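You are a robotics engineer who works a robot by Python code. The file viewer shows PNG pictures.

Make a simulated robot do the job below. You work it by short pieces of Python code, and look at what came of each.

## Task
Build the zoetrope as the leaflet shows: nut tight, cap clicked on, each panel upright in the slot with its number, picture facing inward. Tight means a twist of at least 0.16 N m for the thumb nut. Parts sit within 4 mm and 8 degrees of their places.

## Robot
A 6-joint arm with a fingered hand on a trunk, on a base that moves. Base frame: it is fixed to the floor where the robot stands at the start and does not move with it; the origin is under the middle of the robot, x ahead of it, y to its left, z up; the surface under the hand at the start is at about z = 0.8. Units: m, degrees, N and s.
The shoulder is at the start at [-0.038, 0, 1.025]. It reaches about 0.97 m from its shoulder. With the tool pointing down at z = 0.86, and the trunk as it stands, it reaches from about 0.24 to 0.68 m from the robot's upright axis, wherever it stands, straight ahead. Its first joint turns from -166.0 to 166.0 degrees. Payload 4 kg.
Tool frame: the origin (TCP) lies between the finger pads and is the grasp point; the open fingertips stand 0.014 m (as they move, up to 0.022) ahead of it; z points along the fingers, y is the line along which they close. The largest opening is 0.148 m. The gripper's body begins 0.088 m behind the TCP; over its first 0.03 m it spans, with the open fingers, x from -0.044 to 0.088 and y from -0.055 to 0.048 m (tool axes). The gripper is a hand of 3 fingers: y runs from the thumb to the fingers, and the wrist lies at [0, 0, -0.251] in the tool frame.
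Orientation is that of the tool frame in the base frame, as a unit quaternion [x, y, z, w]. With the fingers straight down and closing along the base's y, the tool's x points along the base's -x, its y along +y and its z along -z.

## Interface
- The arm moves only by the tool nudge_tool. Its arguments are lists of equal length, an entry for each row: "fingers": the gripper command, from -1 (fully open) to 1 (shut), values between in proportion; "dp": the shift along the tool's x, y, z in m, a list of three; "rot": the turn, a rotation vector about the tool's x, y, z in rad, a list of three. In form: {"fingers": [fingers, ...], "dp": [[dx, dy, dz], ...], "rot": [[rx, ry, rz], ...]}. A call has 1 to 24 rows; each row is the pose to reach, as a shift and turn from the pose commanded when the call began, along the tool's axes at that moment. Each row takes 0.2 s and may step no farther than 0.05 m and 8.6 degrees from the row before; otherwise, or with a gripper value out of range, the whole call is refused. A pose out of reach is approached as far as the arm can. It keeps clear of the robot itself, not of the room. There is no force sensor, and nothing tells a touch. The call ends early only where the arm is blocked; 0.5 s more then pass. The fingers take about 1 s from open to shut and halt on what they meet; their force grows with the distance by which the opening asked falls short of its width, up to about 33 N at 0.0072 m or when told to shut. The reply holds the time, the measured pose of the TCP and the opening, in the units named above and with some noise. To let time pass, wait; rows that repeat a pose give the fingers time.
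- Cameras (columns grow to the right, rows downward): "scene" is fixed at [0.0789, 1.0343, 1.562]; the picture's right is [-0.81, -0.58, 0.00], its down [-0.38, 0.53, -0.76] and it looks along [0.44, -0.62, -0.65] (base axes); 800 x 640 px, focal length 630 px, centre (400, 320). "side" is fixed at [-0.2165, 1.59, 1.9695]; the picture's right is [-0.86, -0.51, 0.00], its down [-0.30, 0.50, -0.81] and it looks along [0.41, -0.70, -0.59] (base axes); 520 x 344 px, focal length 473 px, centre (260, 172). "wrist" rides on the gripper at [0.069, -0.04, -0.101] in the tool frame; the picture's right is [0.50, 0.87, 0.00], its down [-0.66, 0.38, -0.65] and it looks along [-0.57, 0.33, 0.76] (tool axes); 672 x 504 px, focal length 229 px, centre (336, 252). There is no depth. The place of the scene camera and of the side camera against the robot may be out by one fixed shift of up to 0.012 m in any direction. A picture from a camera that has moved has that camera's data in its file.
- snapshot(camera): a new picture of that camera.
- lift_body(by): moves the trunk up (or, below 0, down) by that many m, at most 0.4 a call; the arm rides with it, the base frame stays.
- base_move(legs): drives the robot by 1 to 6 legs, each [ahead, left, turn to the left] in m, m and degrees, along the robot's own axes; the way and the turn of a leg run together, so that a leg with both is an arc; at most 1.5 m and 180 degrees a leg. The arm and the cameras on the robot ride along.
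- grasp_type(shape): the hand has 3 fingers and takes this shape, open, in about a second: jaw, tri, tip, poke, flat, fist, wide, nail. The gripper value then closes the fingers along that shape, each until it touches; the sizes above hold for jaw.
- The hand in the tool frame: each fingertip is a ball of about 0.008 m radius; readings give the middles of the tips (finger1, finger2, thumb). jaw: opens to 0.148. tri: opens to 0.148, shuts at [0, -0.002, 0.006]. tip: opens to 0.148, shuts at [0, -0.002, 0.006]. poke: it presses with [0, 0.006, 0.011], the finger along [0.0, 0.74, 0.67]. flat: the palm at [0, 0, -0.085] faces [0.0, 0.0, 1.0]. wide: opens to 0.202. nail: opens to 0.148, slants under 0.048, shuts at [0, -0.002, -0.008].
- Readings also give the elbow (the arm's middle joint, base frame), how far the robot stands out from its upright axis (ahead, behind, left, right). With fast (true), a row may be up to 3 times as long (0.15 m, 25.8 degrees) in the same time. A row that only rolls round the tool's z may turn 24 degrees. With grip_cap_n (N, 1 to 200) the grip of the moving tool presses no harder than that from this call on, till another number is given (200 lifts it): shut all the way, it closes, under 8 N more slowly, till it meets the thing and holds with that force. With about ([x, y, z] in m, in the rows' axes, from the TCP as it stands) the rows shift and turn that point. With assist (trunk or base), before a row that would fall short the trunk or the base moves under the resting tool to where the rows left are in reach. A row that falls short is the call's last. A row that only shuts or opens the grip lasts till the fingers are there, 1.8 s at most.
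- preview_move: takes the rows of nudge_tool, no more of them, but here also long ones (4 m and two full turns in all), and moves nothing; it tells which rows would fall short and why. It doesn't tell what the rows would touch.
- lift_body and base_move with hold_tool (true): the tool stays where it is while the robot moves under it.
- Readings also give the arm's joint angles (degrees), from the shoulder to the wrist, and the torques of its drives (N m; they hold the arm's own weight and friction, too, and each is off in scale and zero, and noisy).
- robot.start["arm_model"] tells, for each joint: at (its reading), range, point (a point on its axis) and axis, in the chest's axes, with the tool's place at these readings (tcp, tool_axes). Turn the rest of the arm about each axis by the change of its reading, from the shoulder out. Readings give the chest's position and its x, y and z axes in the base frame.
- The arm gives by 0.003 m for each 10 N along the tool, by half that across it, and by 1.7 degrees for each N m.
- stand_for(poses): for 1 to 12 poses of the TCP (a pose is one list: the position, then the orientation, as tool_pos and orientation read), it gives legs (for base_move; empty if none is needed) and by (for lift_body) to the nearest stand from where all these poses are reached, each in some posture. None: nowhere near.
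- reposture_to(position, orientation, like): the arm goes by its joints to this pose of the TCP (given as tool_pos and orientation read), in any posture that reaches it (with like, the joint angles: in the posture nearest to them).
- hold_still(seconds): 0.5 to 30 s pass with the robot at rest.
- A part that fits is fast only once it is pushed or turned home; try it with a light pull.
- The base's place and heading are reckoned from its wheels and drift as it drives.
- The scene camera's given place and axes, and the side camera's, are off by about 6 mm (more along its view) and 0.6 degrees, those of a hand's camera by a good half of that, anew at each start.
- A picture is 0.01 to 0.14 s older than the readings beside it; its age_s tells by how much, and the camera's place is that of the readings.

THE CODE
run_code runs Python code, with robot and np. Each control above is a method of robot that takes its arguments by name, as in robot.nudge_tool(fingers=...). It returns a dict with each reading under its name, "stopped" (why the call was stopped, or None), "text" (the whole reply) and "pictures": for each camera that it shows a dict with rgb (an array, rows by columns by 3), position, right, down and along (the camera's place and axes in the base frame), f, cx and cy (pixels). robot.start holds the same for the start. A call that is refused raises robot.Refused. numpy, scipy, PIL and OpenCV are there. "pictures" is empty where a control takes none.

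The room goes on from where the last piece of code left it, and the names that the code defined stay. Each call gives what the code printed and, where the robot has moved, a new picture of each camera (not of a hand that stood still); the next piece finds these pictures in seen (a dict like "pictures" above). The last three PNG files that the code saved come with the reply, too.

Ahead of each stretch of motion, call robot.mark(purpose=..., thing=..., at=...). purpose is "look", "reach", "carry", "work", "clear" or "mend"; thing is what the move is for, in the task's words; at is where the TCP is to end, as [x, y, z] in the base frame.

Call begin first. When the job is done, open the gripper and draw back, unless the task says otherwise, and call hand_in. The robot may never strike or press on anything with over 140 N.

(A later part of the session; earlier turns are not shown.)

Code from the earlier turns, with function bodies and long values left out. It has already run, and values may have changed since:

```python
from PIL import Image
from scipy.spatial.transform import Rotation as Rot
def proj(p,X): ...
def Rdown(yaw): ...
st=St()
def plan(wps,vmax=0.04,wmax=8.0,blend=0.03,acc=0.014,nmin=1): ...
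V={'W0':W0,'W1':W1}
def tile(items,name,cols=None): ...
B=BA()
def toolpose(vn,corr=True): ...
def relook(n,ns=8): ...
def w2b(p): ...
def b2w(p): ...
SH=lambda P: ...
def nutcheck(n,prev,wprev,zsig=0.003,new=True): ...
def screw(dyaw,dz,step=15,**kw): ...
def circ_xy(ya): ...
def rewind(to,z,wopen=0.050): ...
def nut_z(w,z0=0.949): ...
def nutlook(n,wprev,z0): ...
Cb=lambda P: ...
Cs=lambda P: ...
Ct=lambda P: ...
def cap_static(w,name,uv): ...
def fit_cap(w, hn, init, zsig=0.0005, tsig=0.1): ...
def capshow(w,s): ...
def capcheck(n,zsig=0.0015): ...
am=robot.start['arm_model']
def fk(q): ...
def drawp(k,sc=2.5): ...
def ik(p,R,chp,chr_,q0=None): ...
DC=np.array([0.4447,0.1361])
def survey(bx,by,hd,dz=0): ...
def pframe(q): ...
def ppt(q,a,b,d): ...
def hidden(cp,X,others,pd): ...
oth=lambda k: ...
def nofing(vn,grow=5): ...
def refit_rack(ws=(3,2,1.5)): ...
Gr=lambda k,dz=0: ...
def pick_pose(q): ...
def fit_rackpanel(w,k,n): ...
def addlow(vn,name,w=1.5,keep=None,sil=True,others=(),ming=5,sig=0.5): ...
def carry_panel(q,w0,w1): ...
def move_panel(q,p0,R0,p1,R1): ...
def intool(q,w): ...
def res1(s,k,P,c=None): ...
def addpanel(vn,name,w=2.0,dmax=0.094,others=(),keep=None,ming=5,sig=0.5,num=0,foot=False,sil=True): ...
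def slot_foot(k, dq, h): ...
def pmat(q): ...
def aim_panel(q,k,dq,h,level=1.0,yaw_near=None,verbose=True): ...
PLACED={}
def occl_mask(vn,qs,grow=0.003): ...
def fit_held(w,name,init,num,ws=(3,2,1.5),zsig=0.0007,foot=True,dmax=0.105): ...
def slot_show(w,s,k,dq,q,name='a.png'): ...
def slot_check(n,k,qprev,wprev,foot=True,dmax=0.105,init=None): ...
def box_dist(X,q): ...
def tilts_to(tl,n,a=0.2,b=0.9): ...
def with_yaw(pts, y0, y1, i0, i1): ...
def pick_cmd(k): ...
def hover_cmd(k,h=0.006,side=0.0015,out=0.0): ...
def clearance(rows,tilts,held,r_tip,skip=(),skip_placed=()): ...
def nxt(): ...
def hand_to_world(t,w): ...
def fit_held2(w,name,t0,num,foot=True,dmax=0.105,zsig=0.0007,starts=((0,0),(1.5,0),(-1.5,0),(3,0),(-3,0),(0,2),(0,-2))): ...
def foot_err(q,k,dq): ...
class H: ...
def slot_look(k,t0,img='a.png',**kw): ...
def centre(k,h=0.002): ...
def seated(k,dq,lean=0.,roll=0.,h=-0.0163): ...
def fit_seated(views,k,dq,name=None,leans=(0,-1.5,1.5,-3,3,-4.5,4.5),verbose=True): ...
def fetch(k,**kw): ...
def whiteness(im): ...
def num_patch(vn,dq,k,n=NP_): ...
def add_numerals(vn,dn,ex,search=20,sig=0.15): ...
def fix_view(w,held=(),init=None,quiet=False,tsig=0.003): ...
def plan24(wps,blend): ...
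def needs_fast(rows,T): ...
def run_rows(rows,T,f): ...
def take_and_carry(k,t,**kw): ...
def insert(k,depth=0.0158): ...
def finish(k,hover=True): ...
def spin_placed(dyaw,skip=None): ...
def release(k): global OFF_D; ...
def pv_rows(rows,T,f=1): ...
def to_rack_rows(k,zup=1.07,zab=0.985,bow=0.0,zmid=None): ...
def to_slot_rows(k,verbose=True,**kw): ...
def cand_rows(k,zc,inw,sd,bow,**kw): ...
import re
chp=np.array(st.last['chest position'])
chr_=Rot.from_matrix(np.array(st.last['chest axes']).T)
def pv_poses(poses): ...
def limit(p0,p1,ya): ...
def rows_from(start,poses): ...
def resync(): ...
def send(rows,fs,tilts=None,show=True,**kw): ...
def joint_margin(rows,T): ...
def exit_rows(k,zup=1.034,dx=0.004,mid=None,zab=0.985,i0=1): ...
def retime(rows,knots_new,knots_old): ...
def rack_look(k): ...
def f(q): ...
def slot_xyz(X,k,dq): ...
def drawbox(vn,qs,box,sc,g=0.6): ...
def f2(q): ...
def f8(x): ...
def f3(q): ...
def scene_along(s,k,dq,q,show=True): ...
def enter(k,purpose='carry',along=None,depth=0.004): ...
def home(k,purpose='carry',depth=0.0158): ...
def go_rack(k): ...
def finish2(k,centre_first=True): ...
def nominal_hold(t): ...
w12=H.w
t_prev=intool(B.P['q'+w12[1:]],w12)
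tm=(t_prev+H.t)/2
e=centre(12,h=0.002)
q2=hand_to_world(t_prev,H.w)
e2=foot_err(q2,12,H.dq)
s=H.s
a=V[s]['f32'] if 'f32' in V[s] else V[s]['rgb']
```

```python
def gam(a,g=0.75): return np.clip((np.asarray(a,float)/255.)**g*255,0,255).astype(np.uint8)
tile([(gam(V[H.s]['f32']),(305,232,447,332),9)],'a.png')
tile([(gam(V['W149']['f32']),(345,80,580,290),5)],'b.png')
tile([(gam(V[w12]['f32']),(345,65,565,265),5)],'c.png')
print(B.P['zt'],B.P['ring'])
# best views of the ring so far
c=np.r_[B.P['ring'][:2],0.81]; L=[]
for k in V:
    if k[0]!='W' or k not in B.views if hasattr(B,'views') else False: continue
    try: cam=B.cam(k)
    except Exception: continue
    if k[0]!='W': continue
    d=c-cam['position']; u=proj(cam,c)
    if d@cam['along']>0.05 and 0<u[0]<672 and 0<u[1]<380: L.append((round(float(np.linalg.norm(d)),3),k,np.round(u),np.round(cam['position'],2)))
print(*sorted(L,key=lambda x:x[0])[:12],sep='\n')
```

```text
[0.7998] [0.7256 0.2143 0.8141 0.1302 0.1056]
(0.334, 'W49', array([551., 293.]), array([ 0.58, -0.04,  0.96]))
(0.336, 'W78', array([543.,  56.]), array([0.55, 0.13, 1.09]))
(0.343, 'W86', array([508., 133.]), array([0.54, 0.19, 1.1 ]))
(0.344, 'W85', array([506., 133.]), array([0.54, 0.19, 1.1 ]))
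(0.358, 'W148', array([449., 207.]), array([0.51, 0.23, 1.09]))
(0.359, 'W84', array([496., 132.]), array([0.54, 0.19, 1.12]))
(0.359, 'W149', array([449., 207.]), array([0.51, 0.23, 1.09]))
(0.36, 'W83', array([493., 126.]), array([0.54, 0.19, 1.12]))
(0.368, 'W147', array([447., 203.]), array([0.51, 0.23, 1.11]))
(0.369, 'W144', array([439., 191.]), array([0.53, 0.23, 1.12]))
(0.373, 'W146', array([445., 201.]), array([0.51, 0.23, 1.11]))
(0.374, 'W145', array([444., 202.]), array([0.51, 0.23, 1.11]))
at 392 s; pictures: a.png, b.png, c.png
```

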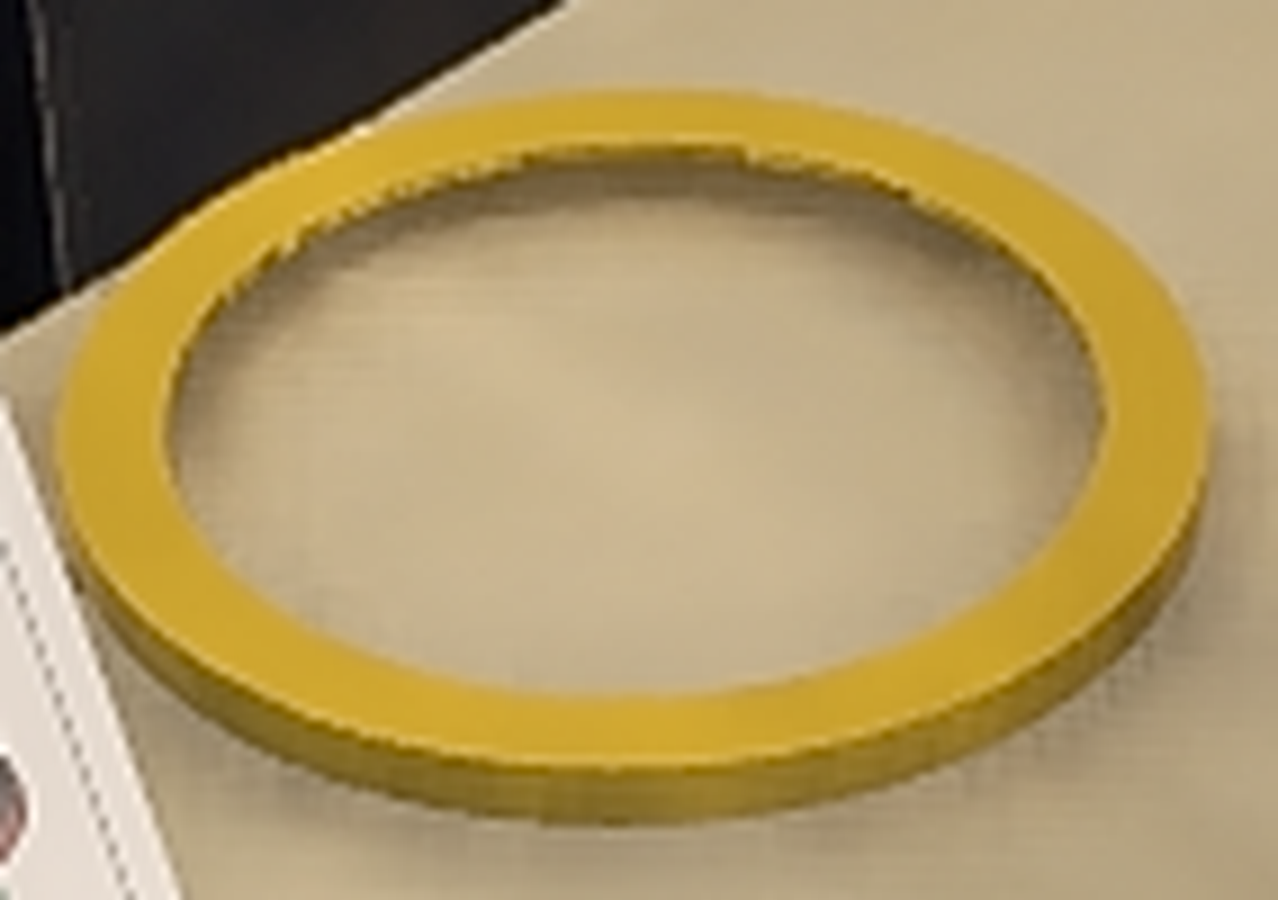

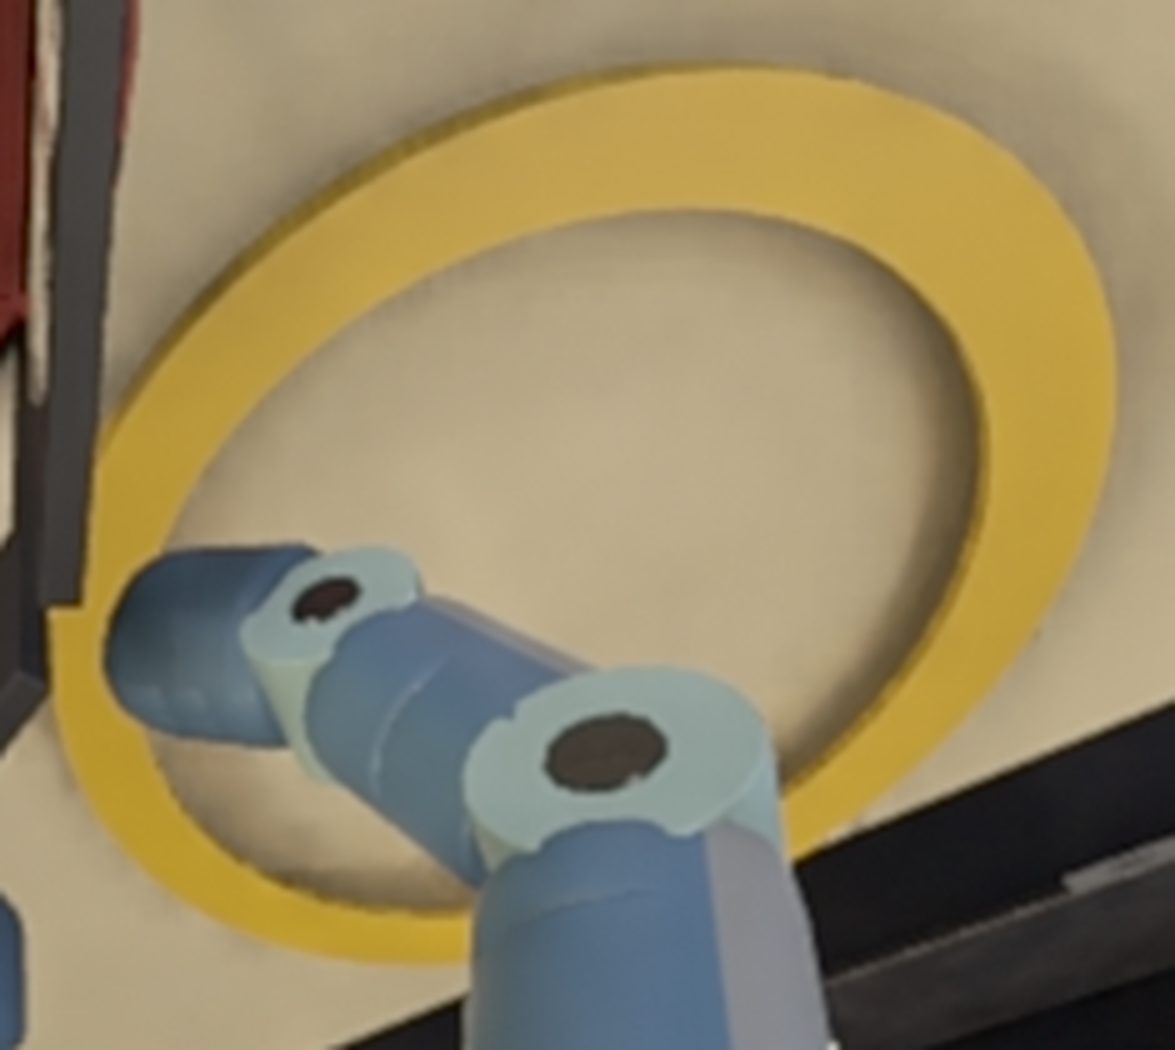

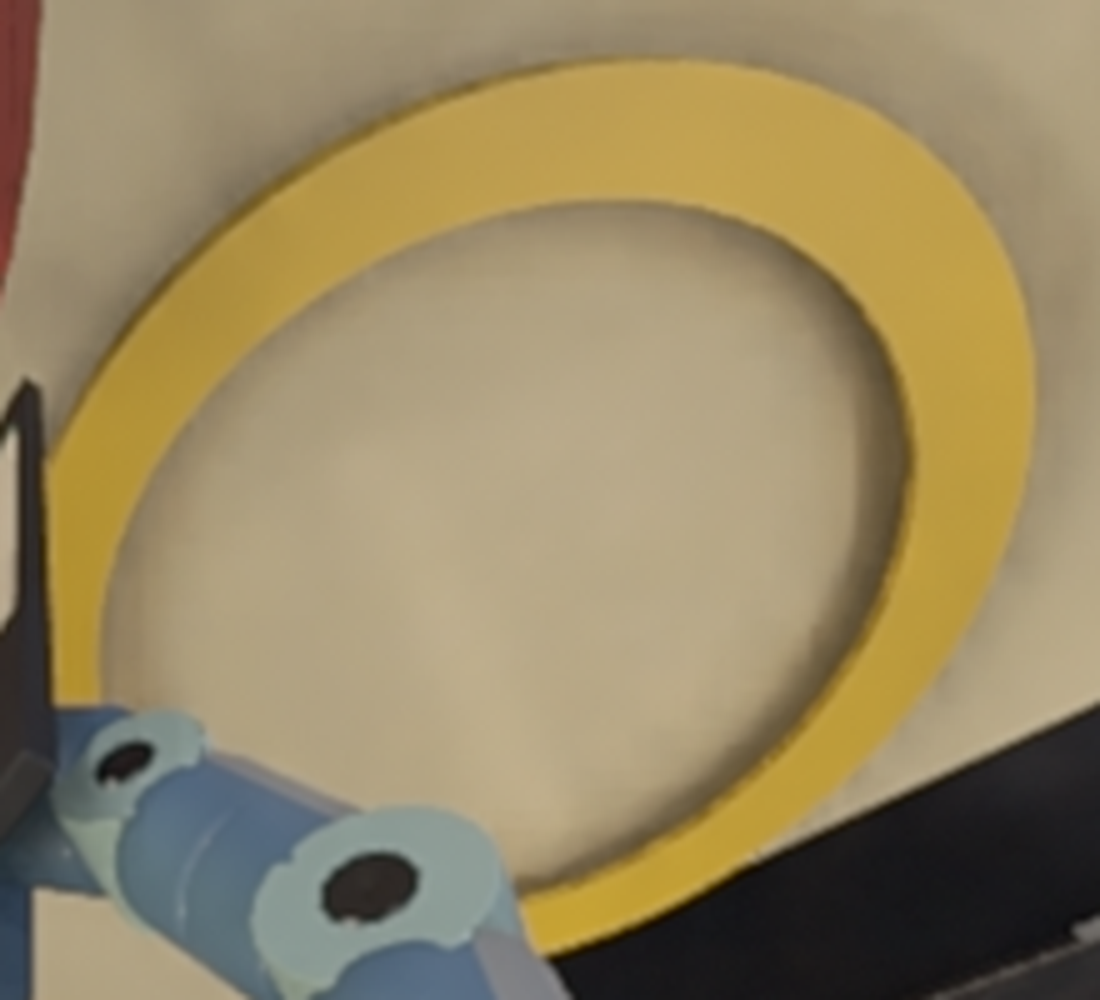

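```python
def ringpt(q,r,a,dz=0.0):
    # q: x,y,z of the top's middle, tilt about x, tilt about y
    return np.array(q[:3])+Rot.from_rotvec([q[3],q[4],0]).apply(np.stack([r*np.cos(a),r*np.sin(a),0*a-dz],-1))
B.add('rg',[0.1302,0.1056,0.0143,0.0035],[0.001,0.001,0.001,0.001])
def yel_edges(vn,name,w=3.0,keep=None,n=60):
    """silhouette edges of the ring: yellow against anything else; each is the top or the bottom rim, whichever is outermost in the picture"""
    cam=B.cam(vn); q=B.P[name]; a=np.linspace(0,2*np.pi,n,endpoint=False); g=B.P['rg']; kk=[]
    for key,ir,idz,out in (('o',0,2,1),('i',1,3,-1)):
        X=ringpt(q,g[ir],a); rad=ringpt(q,g[ir]+0.001,a)-X; vis=out*((cam['position']-X)*rad).sum(1)/np.linalg.norm(cam['position']-X,axis=1)/1e-3
        for nm,m,dzf in (('t',vis<-0.03,0),('b',vis>0.12,1)):
            B.obs.pop((vn,name+key+nm),None)
            m=m&((X-cam['position'])@cam['along']>0.04)
            if not m.any(): continue
            f=lambda P,t,ir=ir,idz=idz,dzf=dzf:ringpt(P[name],P['rg'][ir],t,P['rg'][idz]*dzf)
            t=a[m]; t0=t[len(t)//2:len(t)//2+1]; u0=proj(cam,f(B.P,t0))[0]; d=proj(cam,f(B.P,t0+1e-3))[0]-u0; ref=proj(cam,f(B.P,t0)+out*(ringpt(q,g[ir]+0.001,t0)-ringpt(q,g[ir],t0)))[0]-u0
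            sgn=np.sign(np.array([d[1],-d[0]])@ref)
            B.curve(vn,name+key+nm,f,[name,'rg'],t,w=w,pol=sgn*np.array([-0.45,-0.3,1.0]),ming=3,keep=keep,sig=0.5 if nm=='t' else 1.0); kk.append((vn,name+key+nm))
    return kk
B.add('R0',[0.7256,0.2143,0.8141,0,0],[0.01,0.01,0.001,1e-5,1e-5])
views=['W144','W147','W149','W141','W137']
for ww in (4,2.5,2):
    kk=[]
    for vn in views:
        k1=nofing(vn); k2=occl_mask(vn,list(PLACED.values())+([B.P['q'+vn[1:]]] if 'q'+vn[1:] in B.P else []),grow=0.006); kk+=yel_edges(vn,'R0',ww,keep=lambda u,k1=k1,k2=k2:k1(u)&k2(u))
    B.solve(['R0','rg'],kk,it=4)
print(B.P['R0'],B.P['rg'],B.sd)
for k in kk: r=B.res1(k,B.P); print(k,len(r),np.round([np.median(r),np.median(abs(r))],2) if len(r) else '',end=' | ')
Image.fromarray(B.draw('W144',np.array((345,65,565,265)),5)).save('a.png')
B.add('R0s',B.P['R0'],[0.01,0.01,1e-5,1e-5,1e-5])
for ww in (2.5,1.5): k2=yel_edges('S149','R0s',ww); B.solve(['R0s'],k2,it=4)
print('\nscene',B.P['R0s']); Image.fromarray(B.draw('S149',np.array((305,232,447,332)),8)).save('b.png')
```

```text
[ 0.7268  0.2147  0.8141  0.     -0.    ] [0.1305 0.1068 0.0143 0.0032] {'R0': array([0.0002, 0.0001, 0.0003, 0.    , 0.    ]), 'rg': array([0.0002, 0.0002, 0.0006, 0.0004])}
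('W144', 'R0ot') 24 [0.17 0.17] | ('W144', 'R0ob') 9 [-0.22  0.22] | ('W144', 'R0it') 15 [0.12 0.13] | ('W144', 'R0ib') 21 [0.07 0.13] | ('W147', 'R0ot') 23 [0.05 0.16] | ('W147', 'R0ob') 10 [0.31 0.31] | ('W147', 'R0it') 19 [0.19 0.2 ] | ('W147', 'R0ib') 21 [-0.03  0.07] | ('W149', 'R0ot') 32 [-0.13  0.14] | ('W149', 'R0ob') 10 [0.05 0.11] | ('W149', 'R0it') 16 [-0.23  0.23] | ('W149', 'R0ib') 28 [0.05 0.19] | ('W141', 'R0ot') 13 [0.94 0.94] | ('W141', 'R0ob') 8 [-0.13  0.13] | ('W141', 'R0it') 8 [-0.14  0.25] | ('W141', 'R0ib') 10 [0.08 0.12] | ('W137', 'R0ot') 10 [-0.25  0.34] | ('W137', 'R0ob') 12 [-0.03  0.16] | ('W137', 'R0it') 12 [-0.09  0.09] | ('W137', 'R0ib') 4 [-0.48  0.48] | 
scene [ 0.7258  0.214   0.8141  0.     -0.    ]
at 392 s; pictures: a.png, b.png
```

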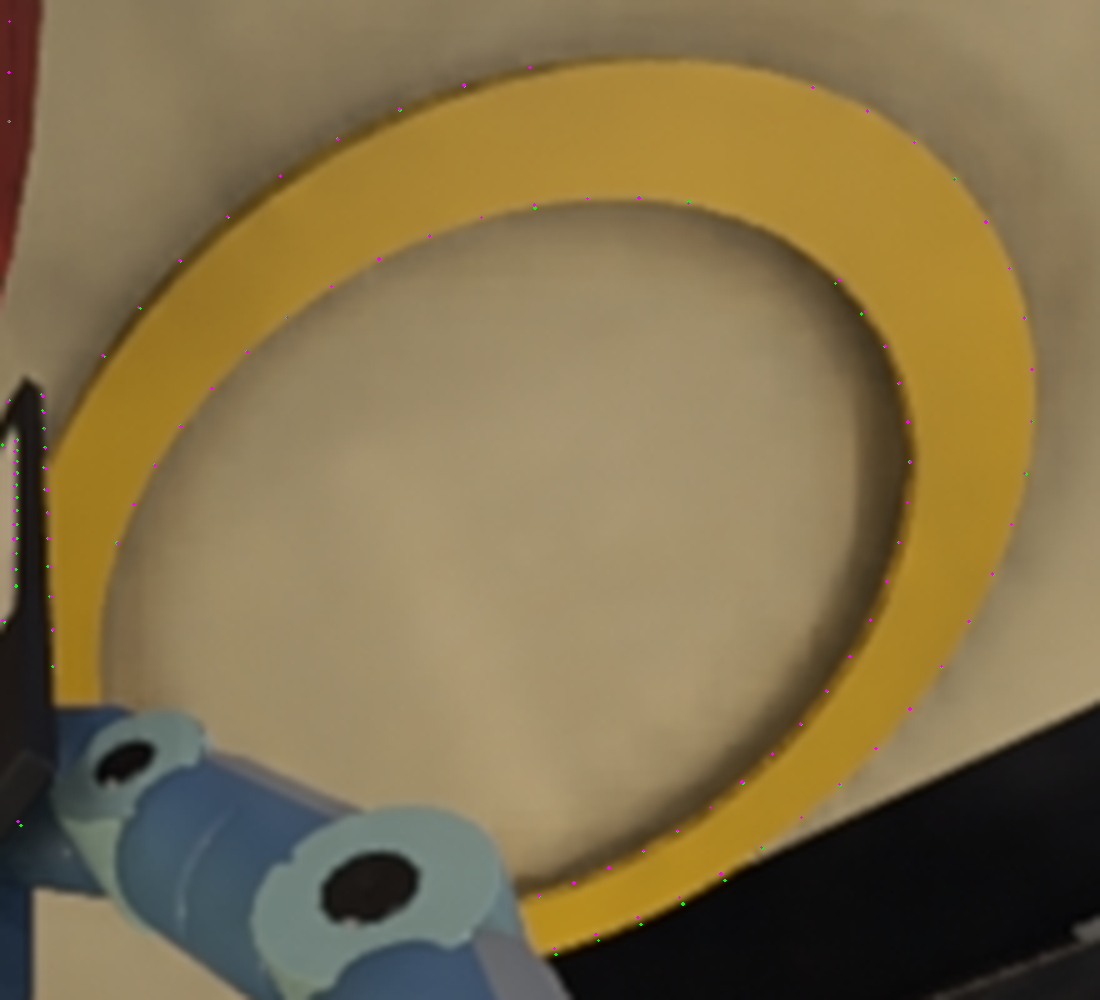

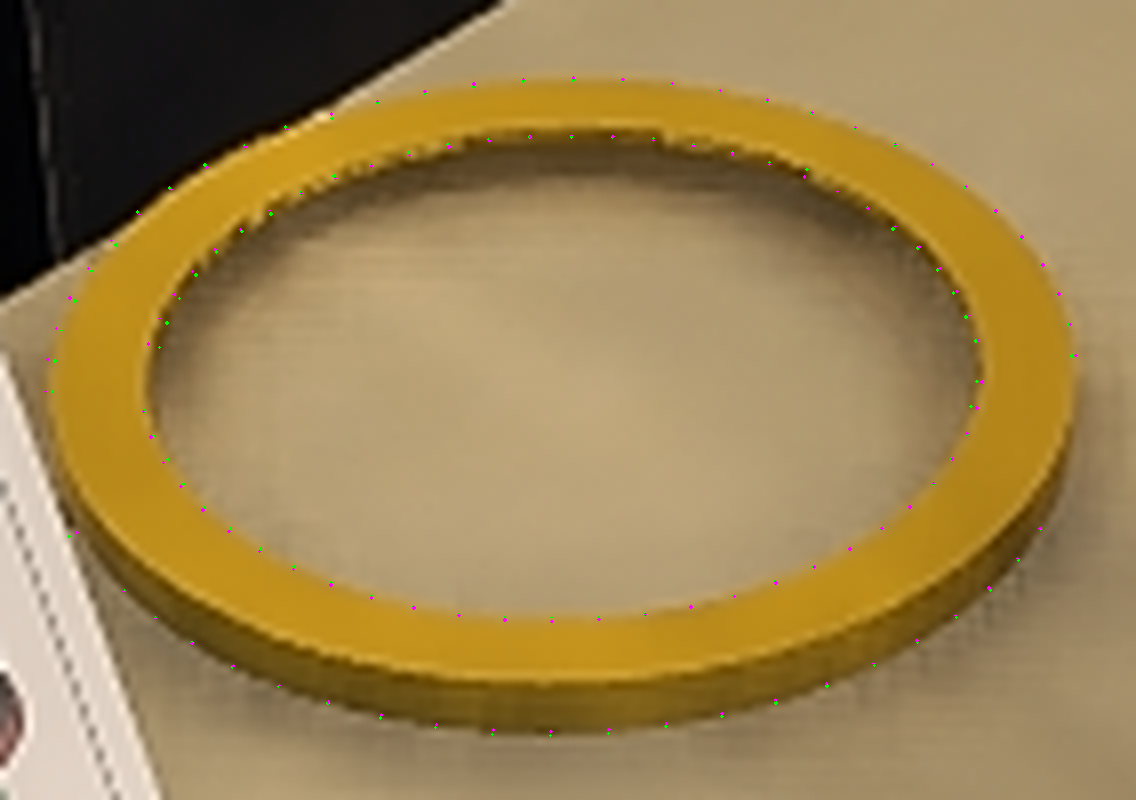

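```python
RC=np.array([0.7264,0.2144]); YR=-75.0
ya=np.radians(st.yaw); yv=np.array([-np.sin(ya),np.cos(ya)]); ty=intool(PLACED[12],H.w)[1]; sh=np.clip(ty+0.006,0,0.004)*yv
tg=w2b(np.r_[RC,0.862]-[0.0,0.0,0])
wps=[(np.r_[st.p[:2]+sh,st.p[2]+0.012],st.yaw),(np.r_[st.p[:2]+sh,1.055],st.yaw),(np.r_[tg[:2]-[0.02,0.005],1.03],YR),(tg,YR)]
rows=plan(wps,0.04,8.0,[0.004,0.025,0.09],0.014); T=tilts_to(Rot.identity(),len(rows),0.2,0.7)
dist=np.linalg.norm(rows[:,:2]-DC,axis=1); i0=int(np.argmax(dist>0.19)); fs=st.f+(-1-st.f)*np.clip((np.arange(len(rows))-i0+1)/(len(rows)-i0-1),0,1)
print(len(rows),clearance(rows,T,False,0.029),needs_fast(rows,T),joint_margin(rows,T)); print(np.round(np.c_[rows,fs,dist],3))
full=np.vstack([rows,[np.r_[tg[:2],0.83,YR]],[np.r_[tg[:2],0.80,YR]]]); txt=pv_rows(full,T+[T[-1]]*2,-1); print(txt)
for z in (0.80,0.95,1.05): print(np.round(ik(np.r_[tg[:2],z],Rdown(YR),chp,chr_)[0],1))
print(pv_poses([(np.r_[st.p[:2],1.05],YR),(np.r_[tg[:2],0.9],YR),(np.r_[tg[:2],0.95],YR),(np.r_[tg[:2],1.0],YR),(np.r_[tg[:2],1.04],YR),(np.r_[DC,1.05],YR),(np.r_[DC,1.0],YR),(np.r_[DC,1.12],YR)]))
```

```text
12 [(8.7, ('slot', 12), 0), (13.9, ('slot', 1), 0), (14.0, ('slot', 11), 0), (57.1, 'cap', 0)] False (np.float64(34.0), 99)
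[[  0.559   0.17    1.006 -74.815   0.432   0.119]
 [  0.559   0.17    1.032 -74.815   0.432   0.119]
 [  0.582   0.176   1.051 -74.844   0.432   0.143]
 [  0.616   0.186   1.045 -74.888   0.432   0.178]
 [  0.65    0.195   1.038 -74.931   0.228   0.213]
 [  0.68    0.204   1.02  -74.967   0.023   0.245]
 [  0.701   0.21    0.992 -74.991  -0.181   0.267]
 [  0.712   0.213   0.958 -74.999  -0.386   0.278]
 [  0.717   0.214   0.922 -75.     -0.591   0.283]
 [  0.72    0.215   0.892 -75.     -0.795   0.287]
 [  0.723   0.216   0.872 -75.     -1.      0.289]
 [  0.724   0.216   0.862 -75.     -1.      0.29 ]]
every row is in reach
fingertips at the last pose, as now bent (base frame): [[0.732, 0.243, 0.794], [0.744, 0.197, 0.794], [0.696, 0.209, 0.794]]
[ 18.   48.3   0.   60.9   3.8  60.6 -34.4]
[ 18.8  40.2   0.   51.4   3.5  78.2 -34. ]
[ 19.4  42.2   0.   31.    3.6  96.6 -33.4]
every row is in reach
fingertips at the last pose, as now bent (base frame): [[0.453, 0.164, 1.114], [0.465, 0.117, 1.114], [0.417, 0.129, 1.114]]
at 392 s; pictures: scene, wrist, side
```

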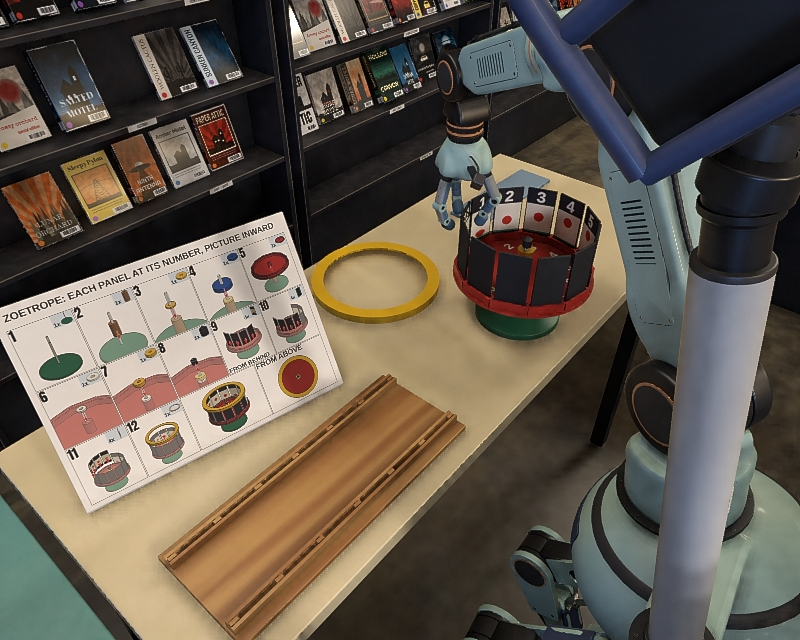

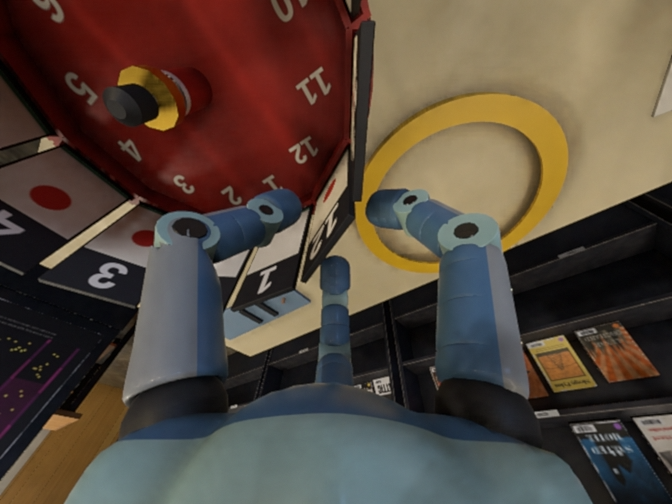

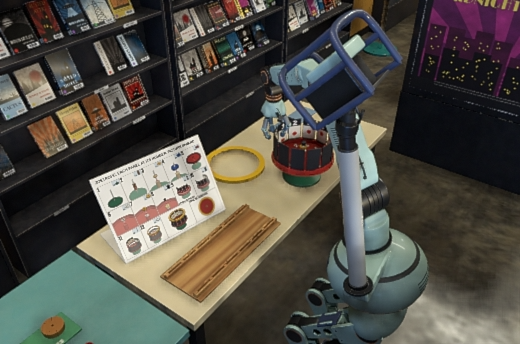

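```python
def arm_pts(q):
    R=Rot.identity(); p=np.zeros(3); out=[]
    for j in range(7):
        a=np.array(am['axis'][j]); c=np.array(am['point'][j]); out.append(p+R.apply(c))
        if not a.any(): continue
        Rj=Rot.from_rotvec(a/np.linalg.norm(a)*np.radians(q[j]-am['at'][j])); p=p+R.apply(c-Rj.apply(c)); R=R*Rj
    return chp+chr_.apply(np.array(out))
A=arm_pts(ik(np.r_[tg[:2],0.80],Rdown(YR),chp,chr_)[0]); print(np.round(A,3))
S=np.vstack([A[i]+np.linspace(0,1,20)[:,None]*(A[i+1]-A[i]) for i in range(1,6)])
dmin=min(box_dist(S[None],q).min() for q in PLACED.values()); print('arm axis to panels',dmin); assert dmin>0.11
robot.mark(purpose='reach',thing='yellow ring',at=[float(v) for v in tg])
o=send(rows,fs,tilts=T); assert not o['stopped']
o=robot.grasp_type(shape='wide'); st.f=-1; st.last=o; print(o['text'])
n=nxt(); w,s=relook(n)
```

```text
[[0.064 0.412 0.861]
 [0.095 0.413 1.025]
 [0.187 0.387 1.084]
 [0.422 0.319 1.188]
 [0.531 0.284 1.166]
 [0.724 0.216 1.051]
 [0.724 0.216 0.981]]
arm axis to panels 0.1388162064055123
t 394.6 cmd [0.7238 0.2158 0.862 ] yaw -75.0 err mm [0.3 0.5 0.2] deg [-0.16 -0.02  0.11] w 0.1472 stop None
t: 395.5
tool_pos: [0.7241, 0.2164, 0.8621]
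orientation: [0.608, 0.794, -0.001, 0.001]
width: 0.2017
shape: wide
fingertips: [[0.0956, 0.0548, -0.0119], [-0.095, 0.0552, -0.011], [0.0004, -0.1096, -0.0143]]
joint angles: [18.2, 44.0, 0.0, 58.7, 3.6, 67.0, -34.1]
joint torques: [1.67, -35.81, 0.25, -6.94, 0.05, 0.06, -0.05]
elbow: [0.4093, 0.3243, 1.213]
trunk travel left (down, up): [-0.175, 0.142]
robot x, y, heading: [0.1359, 0.4132, 0.0]
stands out: [0.681, 0.313, 0.335, 0.289]
chest position: [0.0656, 0.4124, 1.0309]
chest axes: [[0.9823, 0.0041, -0.1875], [-0.0041, 1.0, 0.0], [0.1875, 0.0008, 0.9823]]
at 395 s; pictures: scene, wrist, side
```

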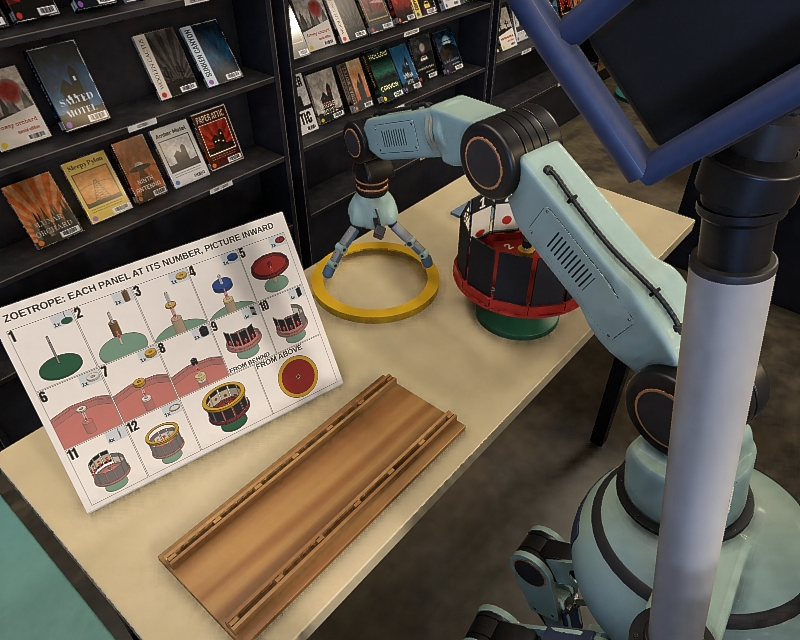

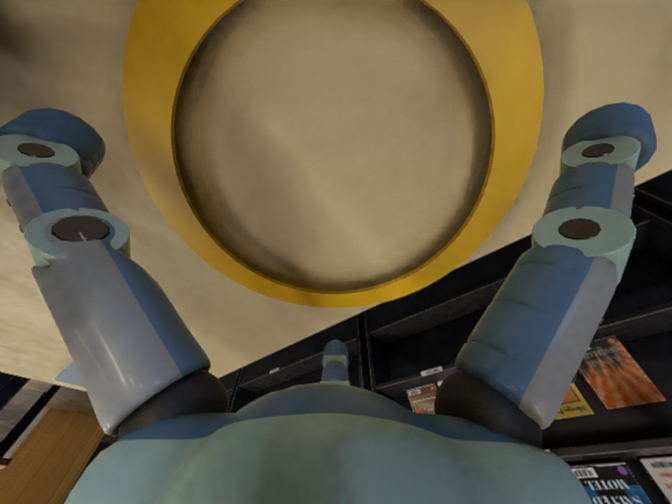

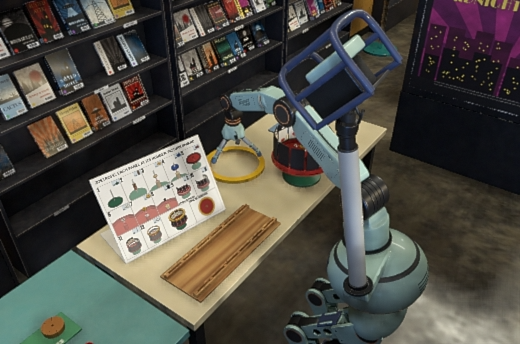

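```python
def ring_in_hand(w,name,init,sig=(0.005,0.005,0.002,0.01,0.01),free_g=False,ws=(6,3,2)):
    B.add(name,init,list(sig)); k1=nofing(w,7)
    for ww in ws: kk=yel_edges(w,name,ww,keep=k1,n=90); B.solve([name]+(['rg'] if free_g else []),kk,it=4)
    q=B.P[name]; p,R=toolpose(w); r=np.concatenate([B.res1(k,B.P) for k in kk])
    print('ring',np.round(q[:3],4),'tilt',np.round(np.degrees(q[3:]),2),'minus tool',np.round((q[:3]-p)*1000,1),'n',len(r),'med',round(float(np.median(abs(r))),2)); return q
q=ring_in_hand(w,'R1',[0.7264,0.2144,0.8141,0,0],sig=(0.005,0.005,0.002,1e-4,1e-4),free_g=True); print(B.P['rg'], toolpose(w)[0], b2w(st.p))
Image.fromarray(B.draw(w,np.array((100,0,570,330)),2.5)).save('a.png')
tile([(gam(V[s]['f32']),(310,185,450,295),9)],'b.png')
```

```text
ring [0.7261 0.215  0.8143] tilt [ 0. -0.] minus tool [ -0.6  -1.2 -47.4] n 145 med 0.23
[0.13   0.106  0.0143 0.0024] [0.7267 0.2162 0.8617] [0.7264 0.2144 0.862 ]
at 395 s; pictures: a.png, b.png
```

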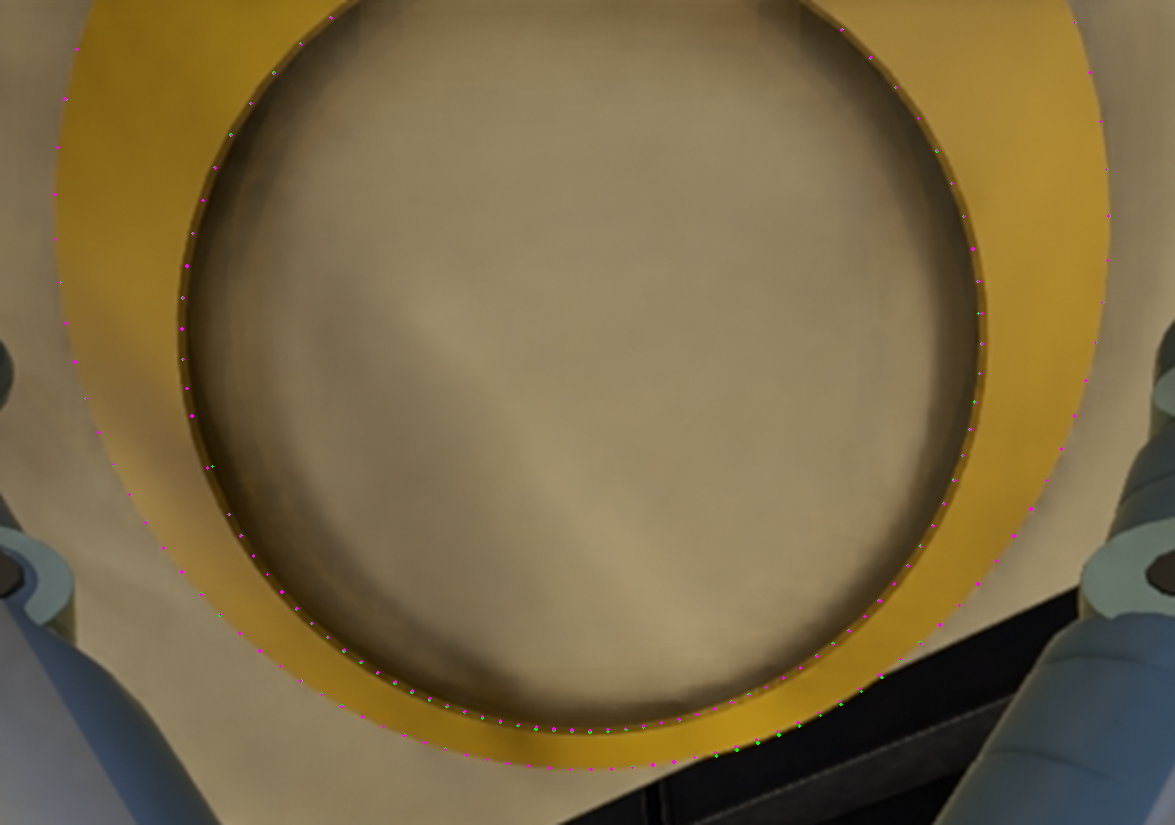

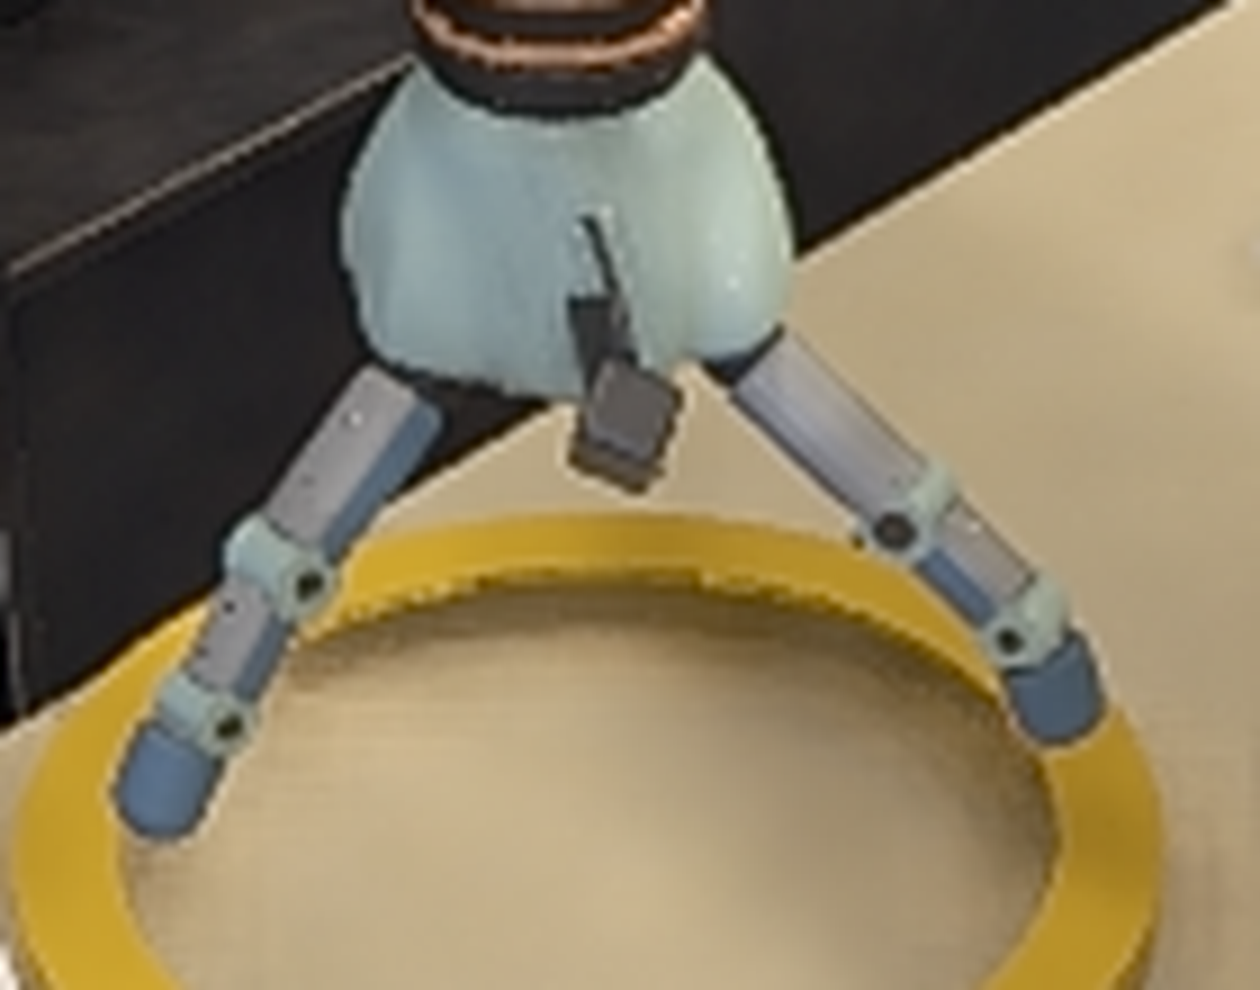

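```python
def fww(w_): return float(np.clip(1-2*w_/0.202,-1,1))
tg=st.p+np.r_[-0.0005,-0.001,0]; tg[2]=0.818
robot.mark(purpose='reach',thing='yellow ring',at=[float(tg[0]),float(tg[1]),0.807])
zs=[0.857,0.846,0.833,0.823,0.818]
rows=np.array([np.r_[tg[:2],z,YR] for z in zs]); o=send(rows,[fww(0.178)]+[fww(0.164)]*4,grip_cap_n=15); print(o['fingertips'])
n=nxt(); w,s=relook(n); q=ring_in_hand(w,'R2',B.P['R1'],sig=(0.005,0.005,0.002,1e-4,1e-4))
tile([(gam(V[s]['f32']),(305,205,450,335),8)],'b.png')
```

```text
t 397.0 cmd [0.7233 0.2148 0.818 ] yaw -75.0 err mm [ 0.2  1.2 -0.1] deg [-0.16 -0.02  0.11] w 0.1503 stop None
[[0.0709, 0.041, 0.0043], [-0.069, 0.0405, 0.0048], [-0.0001, -0.0841, 0.0039]]
ring [0.7262 0.2141 0.8141] tilt [ 0. -0.] minus tool [-0.1  0.5 -2.9] n 81 med 1.22
at 397 s; pictures: scene, wrist, side, b.png
```

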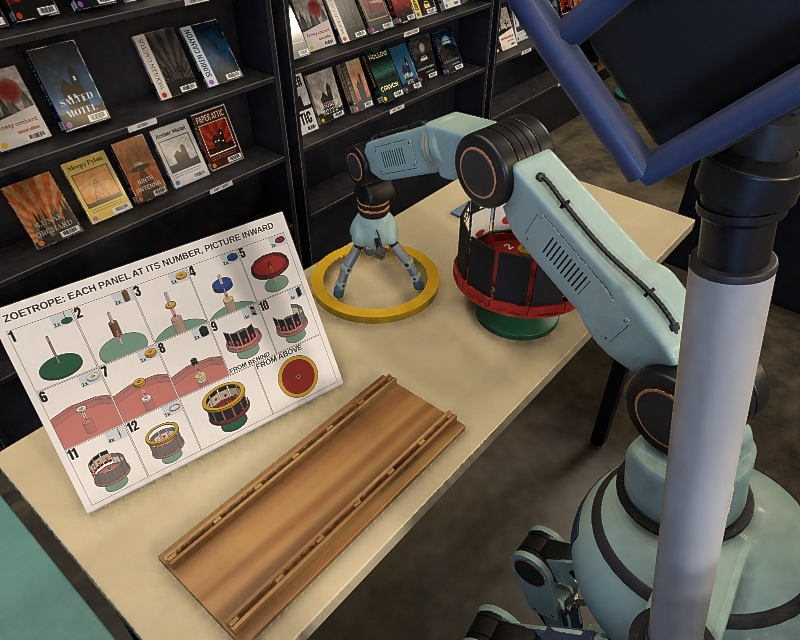

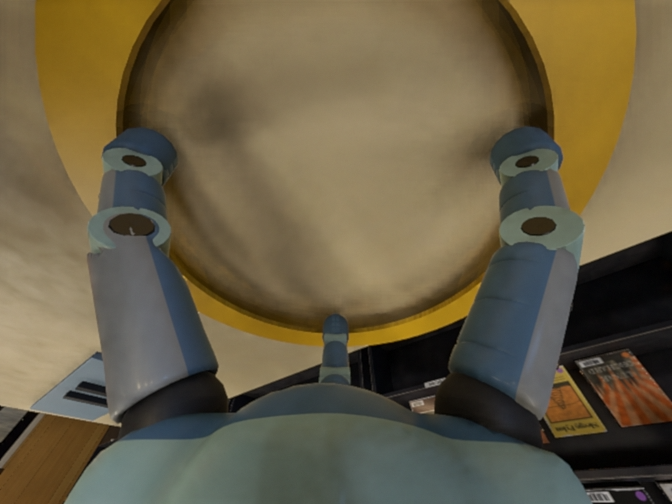

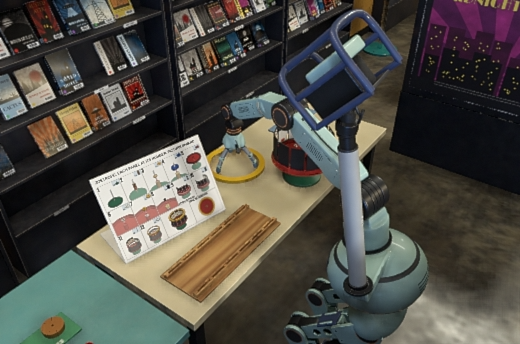

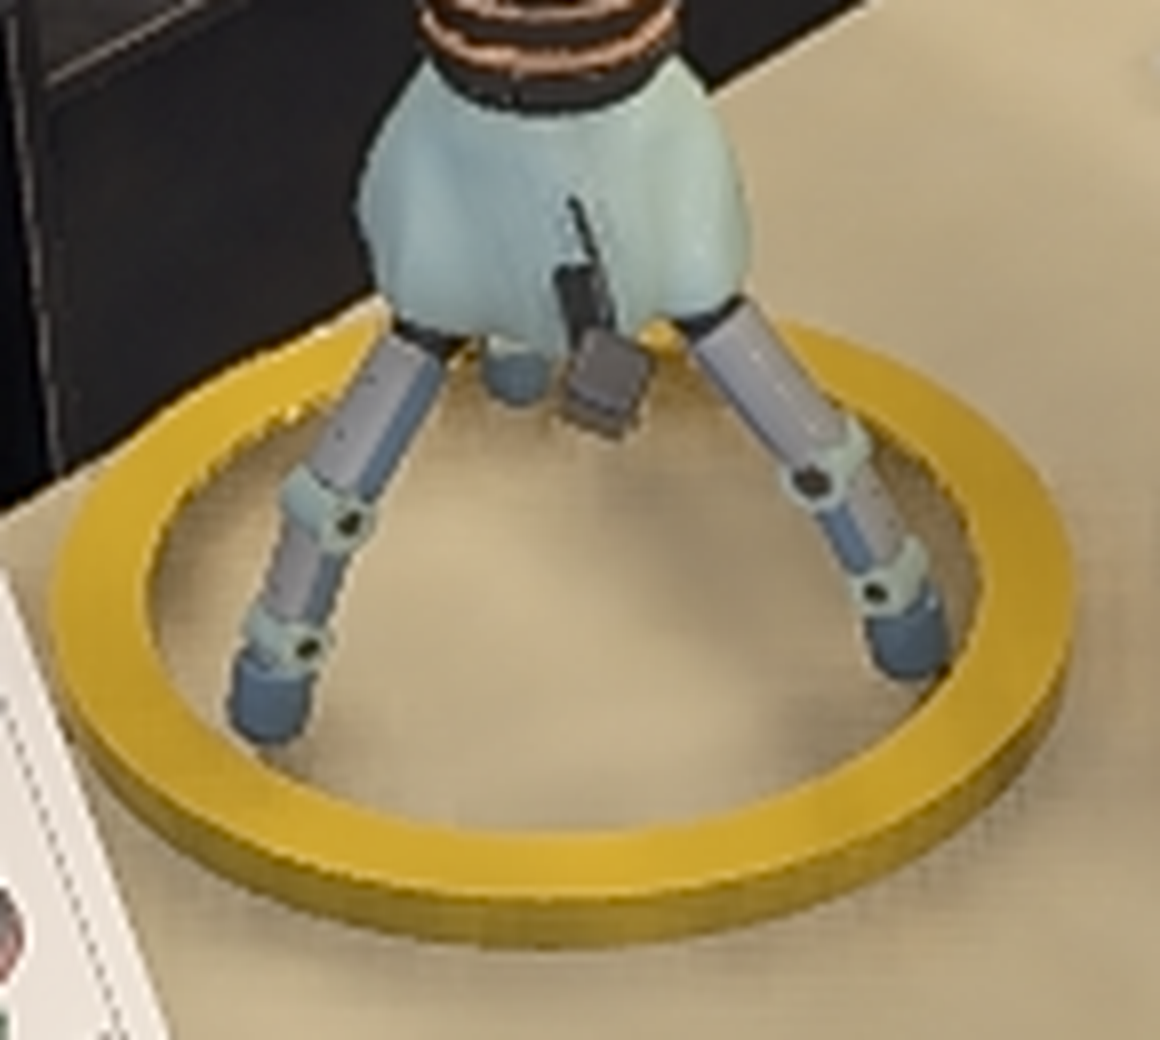

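```python
def fwide(w_): return float(np.clip(-0.624-(w_-0.1503)/0.1367,-1,0))
rows=np.array([np.r_[st.p[:2],z,YR] for z in (0.8145,0.8105,0.808)])
o=send(rows,[fwide(0.163),fwide(0.173),fwide(0.173)]); print(o['fingertips'],np.round([np.hypot(*t[:2]) for t in o['fingertips']],4),o['joint torques'])
n=nxt(); w,s=relook(n)
B.add('rg',[0.130,0.1057,0.0143,0.003],[0.001,0.001,0.001,0.001])
q=ring_in_hand(w,'R2',B.P['R1'],sig=(0.005,0.005,0.002,1e-4,1e-4))
Image.fromarray(B.draw(w,np.array((0,0,672,400)),2)).save('a.png')
tile([(gam(V[s]['f32']),(305,205,450,335),8)],'b.png')
```

```text
t 398.5 cmd [0.7233 0.2148 0.808 ] yaw -75.0 err mm [0.8 0.6 0.7] deg [-0.16 -0.02  0.11] w 0.1789 stop None
[[0.0839, 0.0481, -0.0045], [-0.0847, 0.0473, -0.0037], [0.0001, -0.0974, -0.0044]] [0.0967 0.097  0.0974] [0.99, -33.45, 0.14, -6.3, -0.12, 0.19, -0.03]
ring [0.7252 0.2136 0.8152] tilt [ 0. -0.] minus tool [-0.7  0.9  6.1] n 66 med 0.38
at 398 s; pictures: scene, wrist, side, a.png, b.png
```

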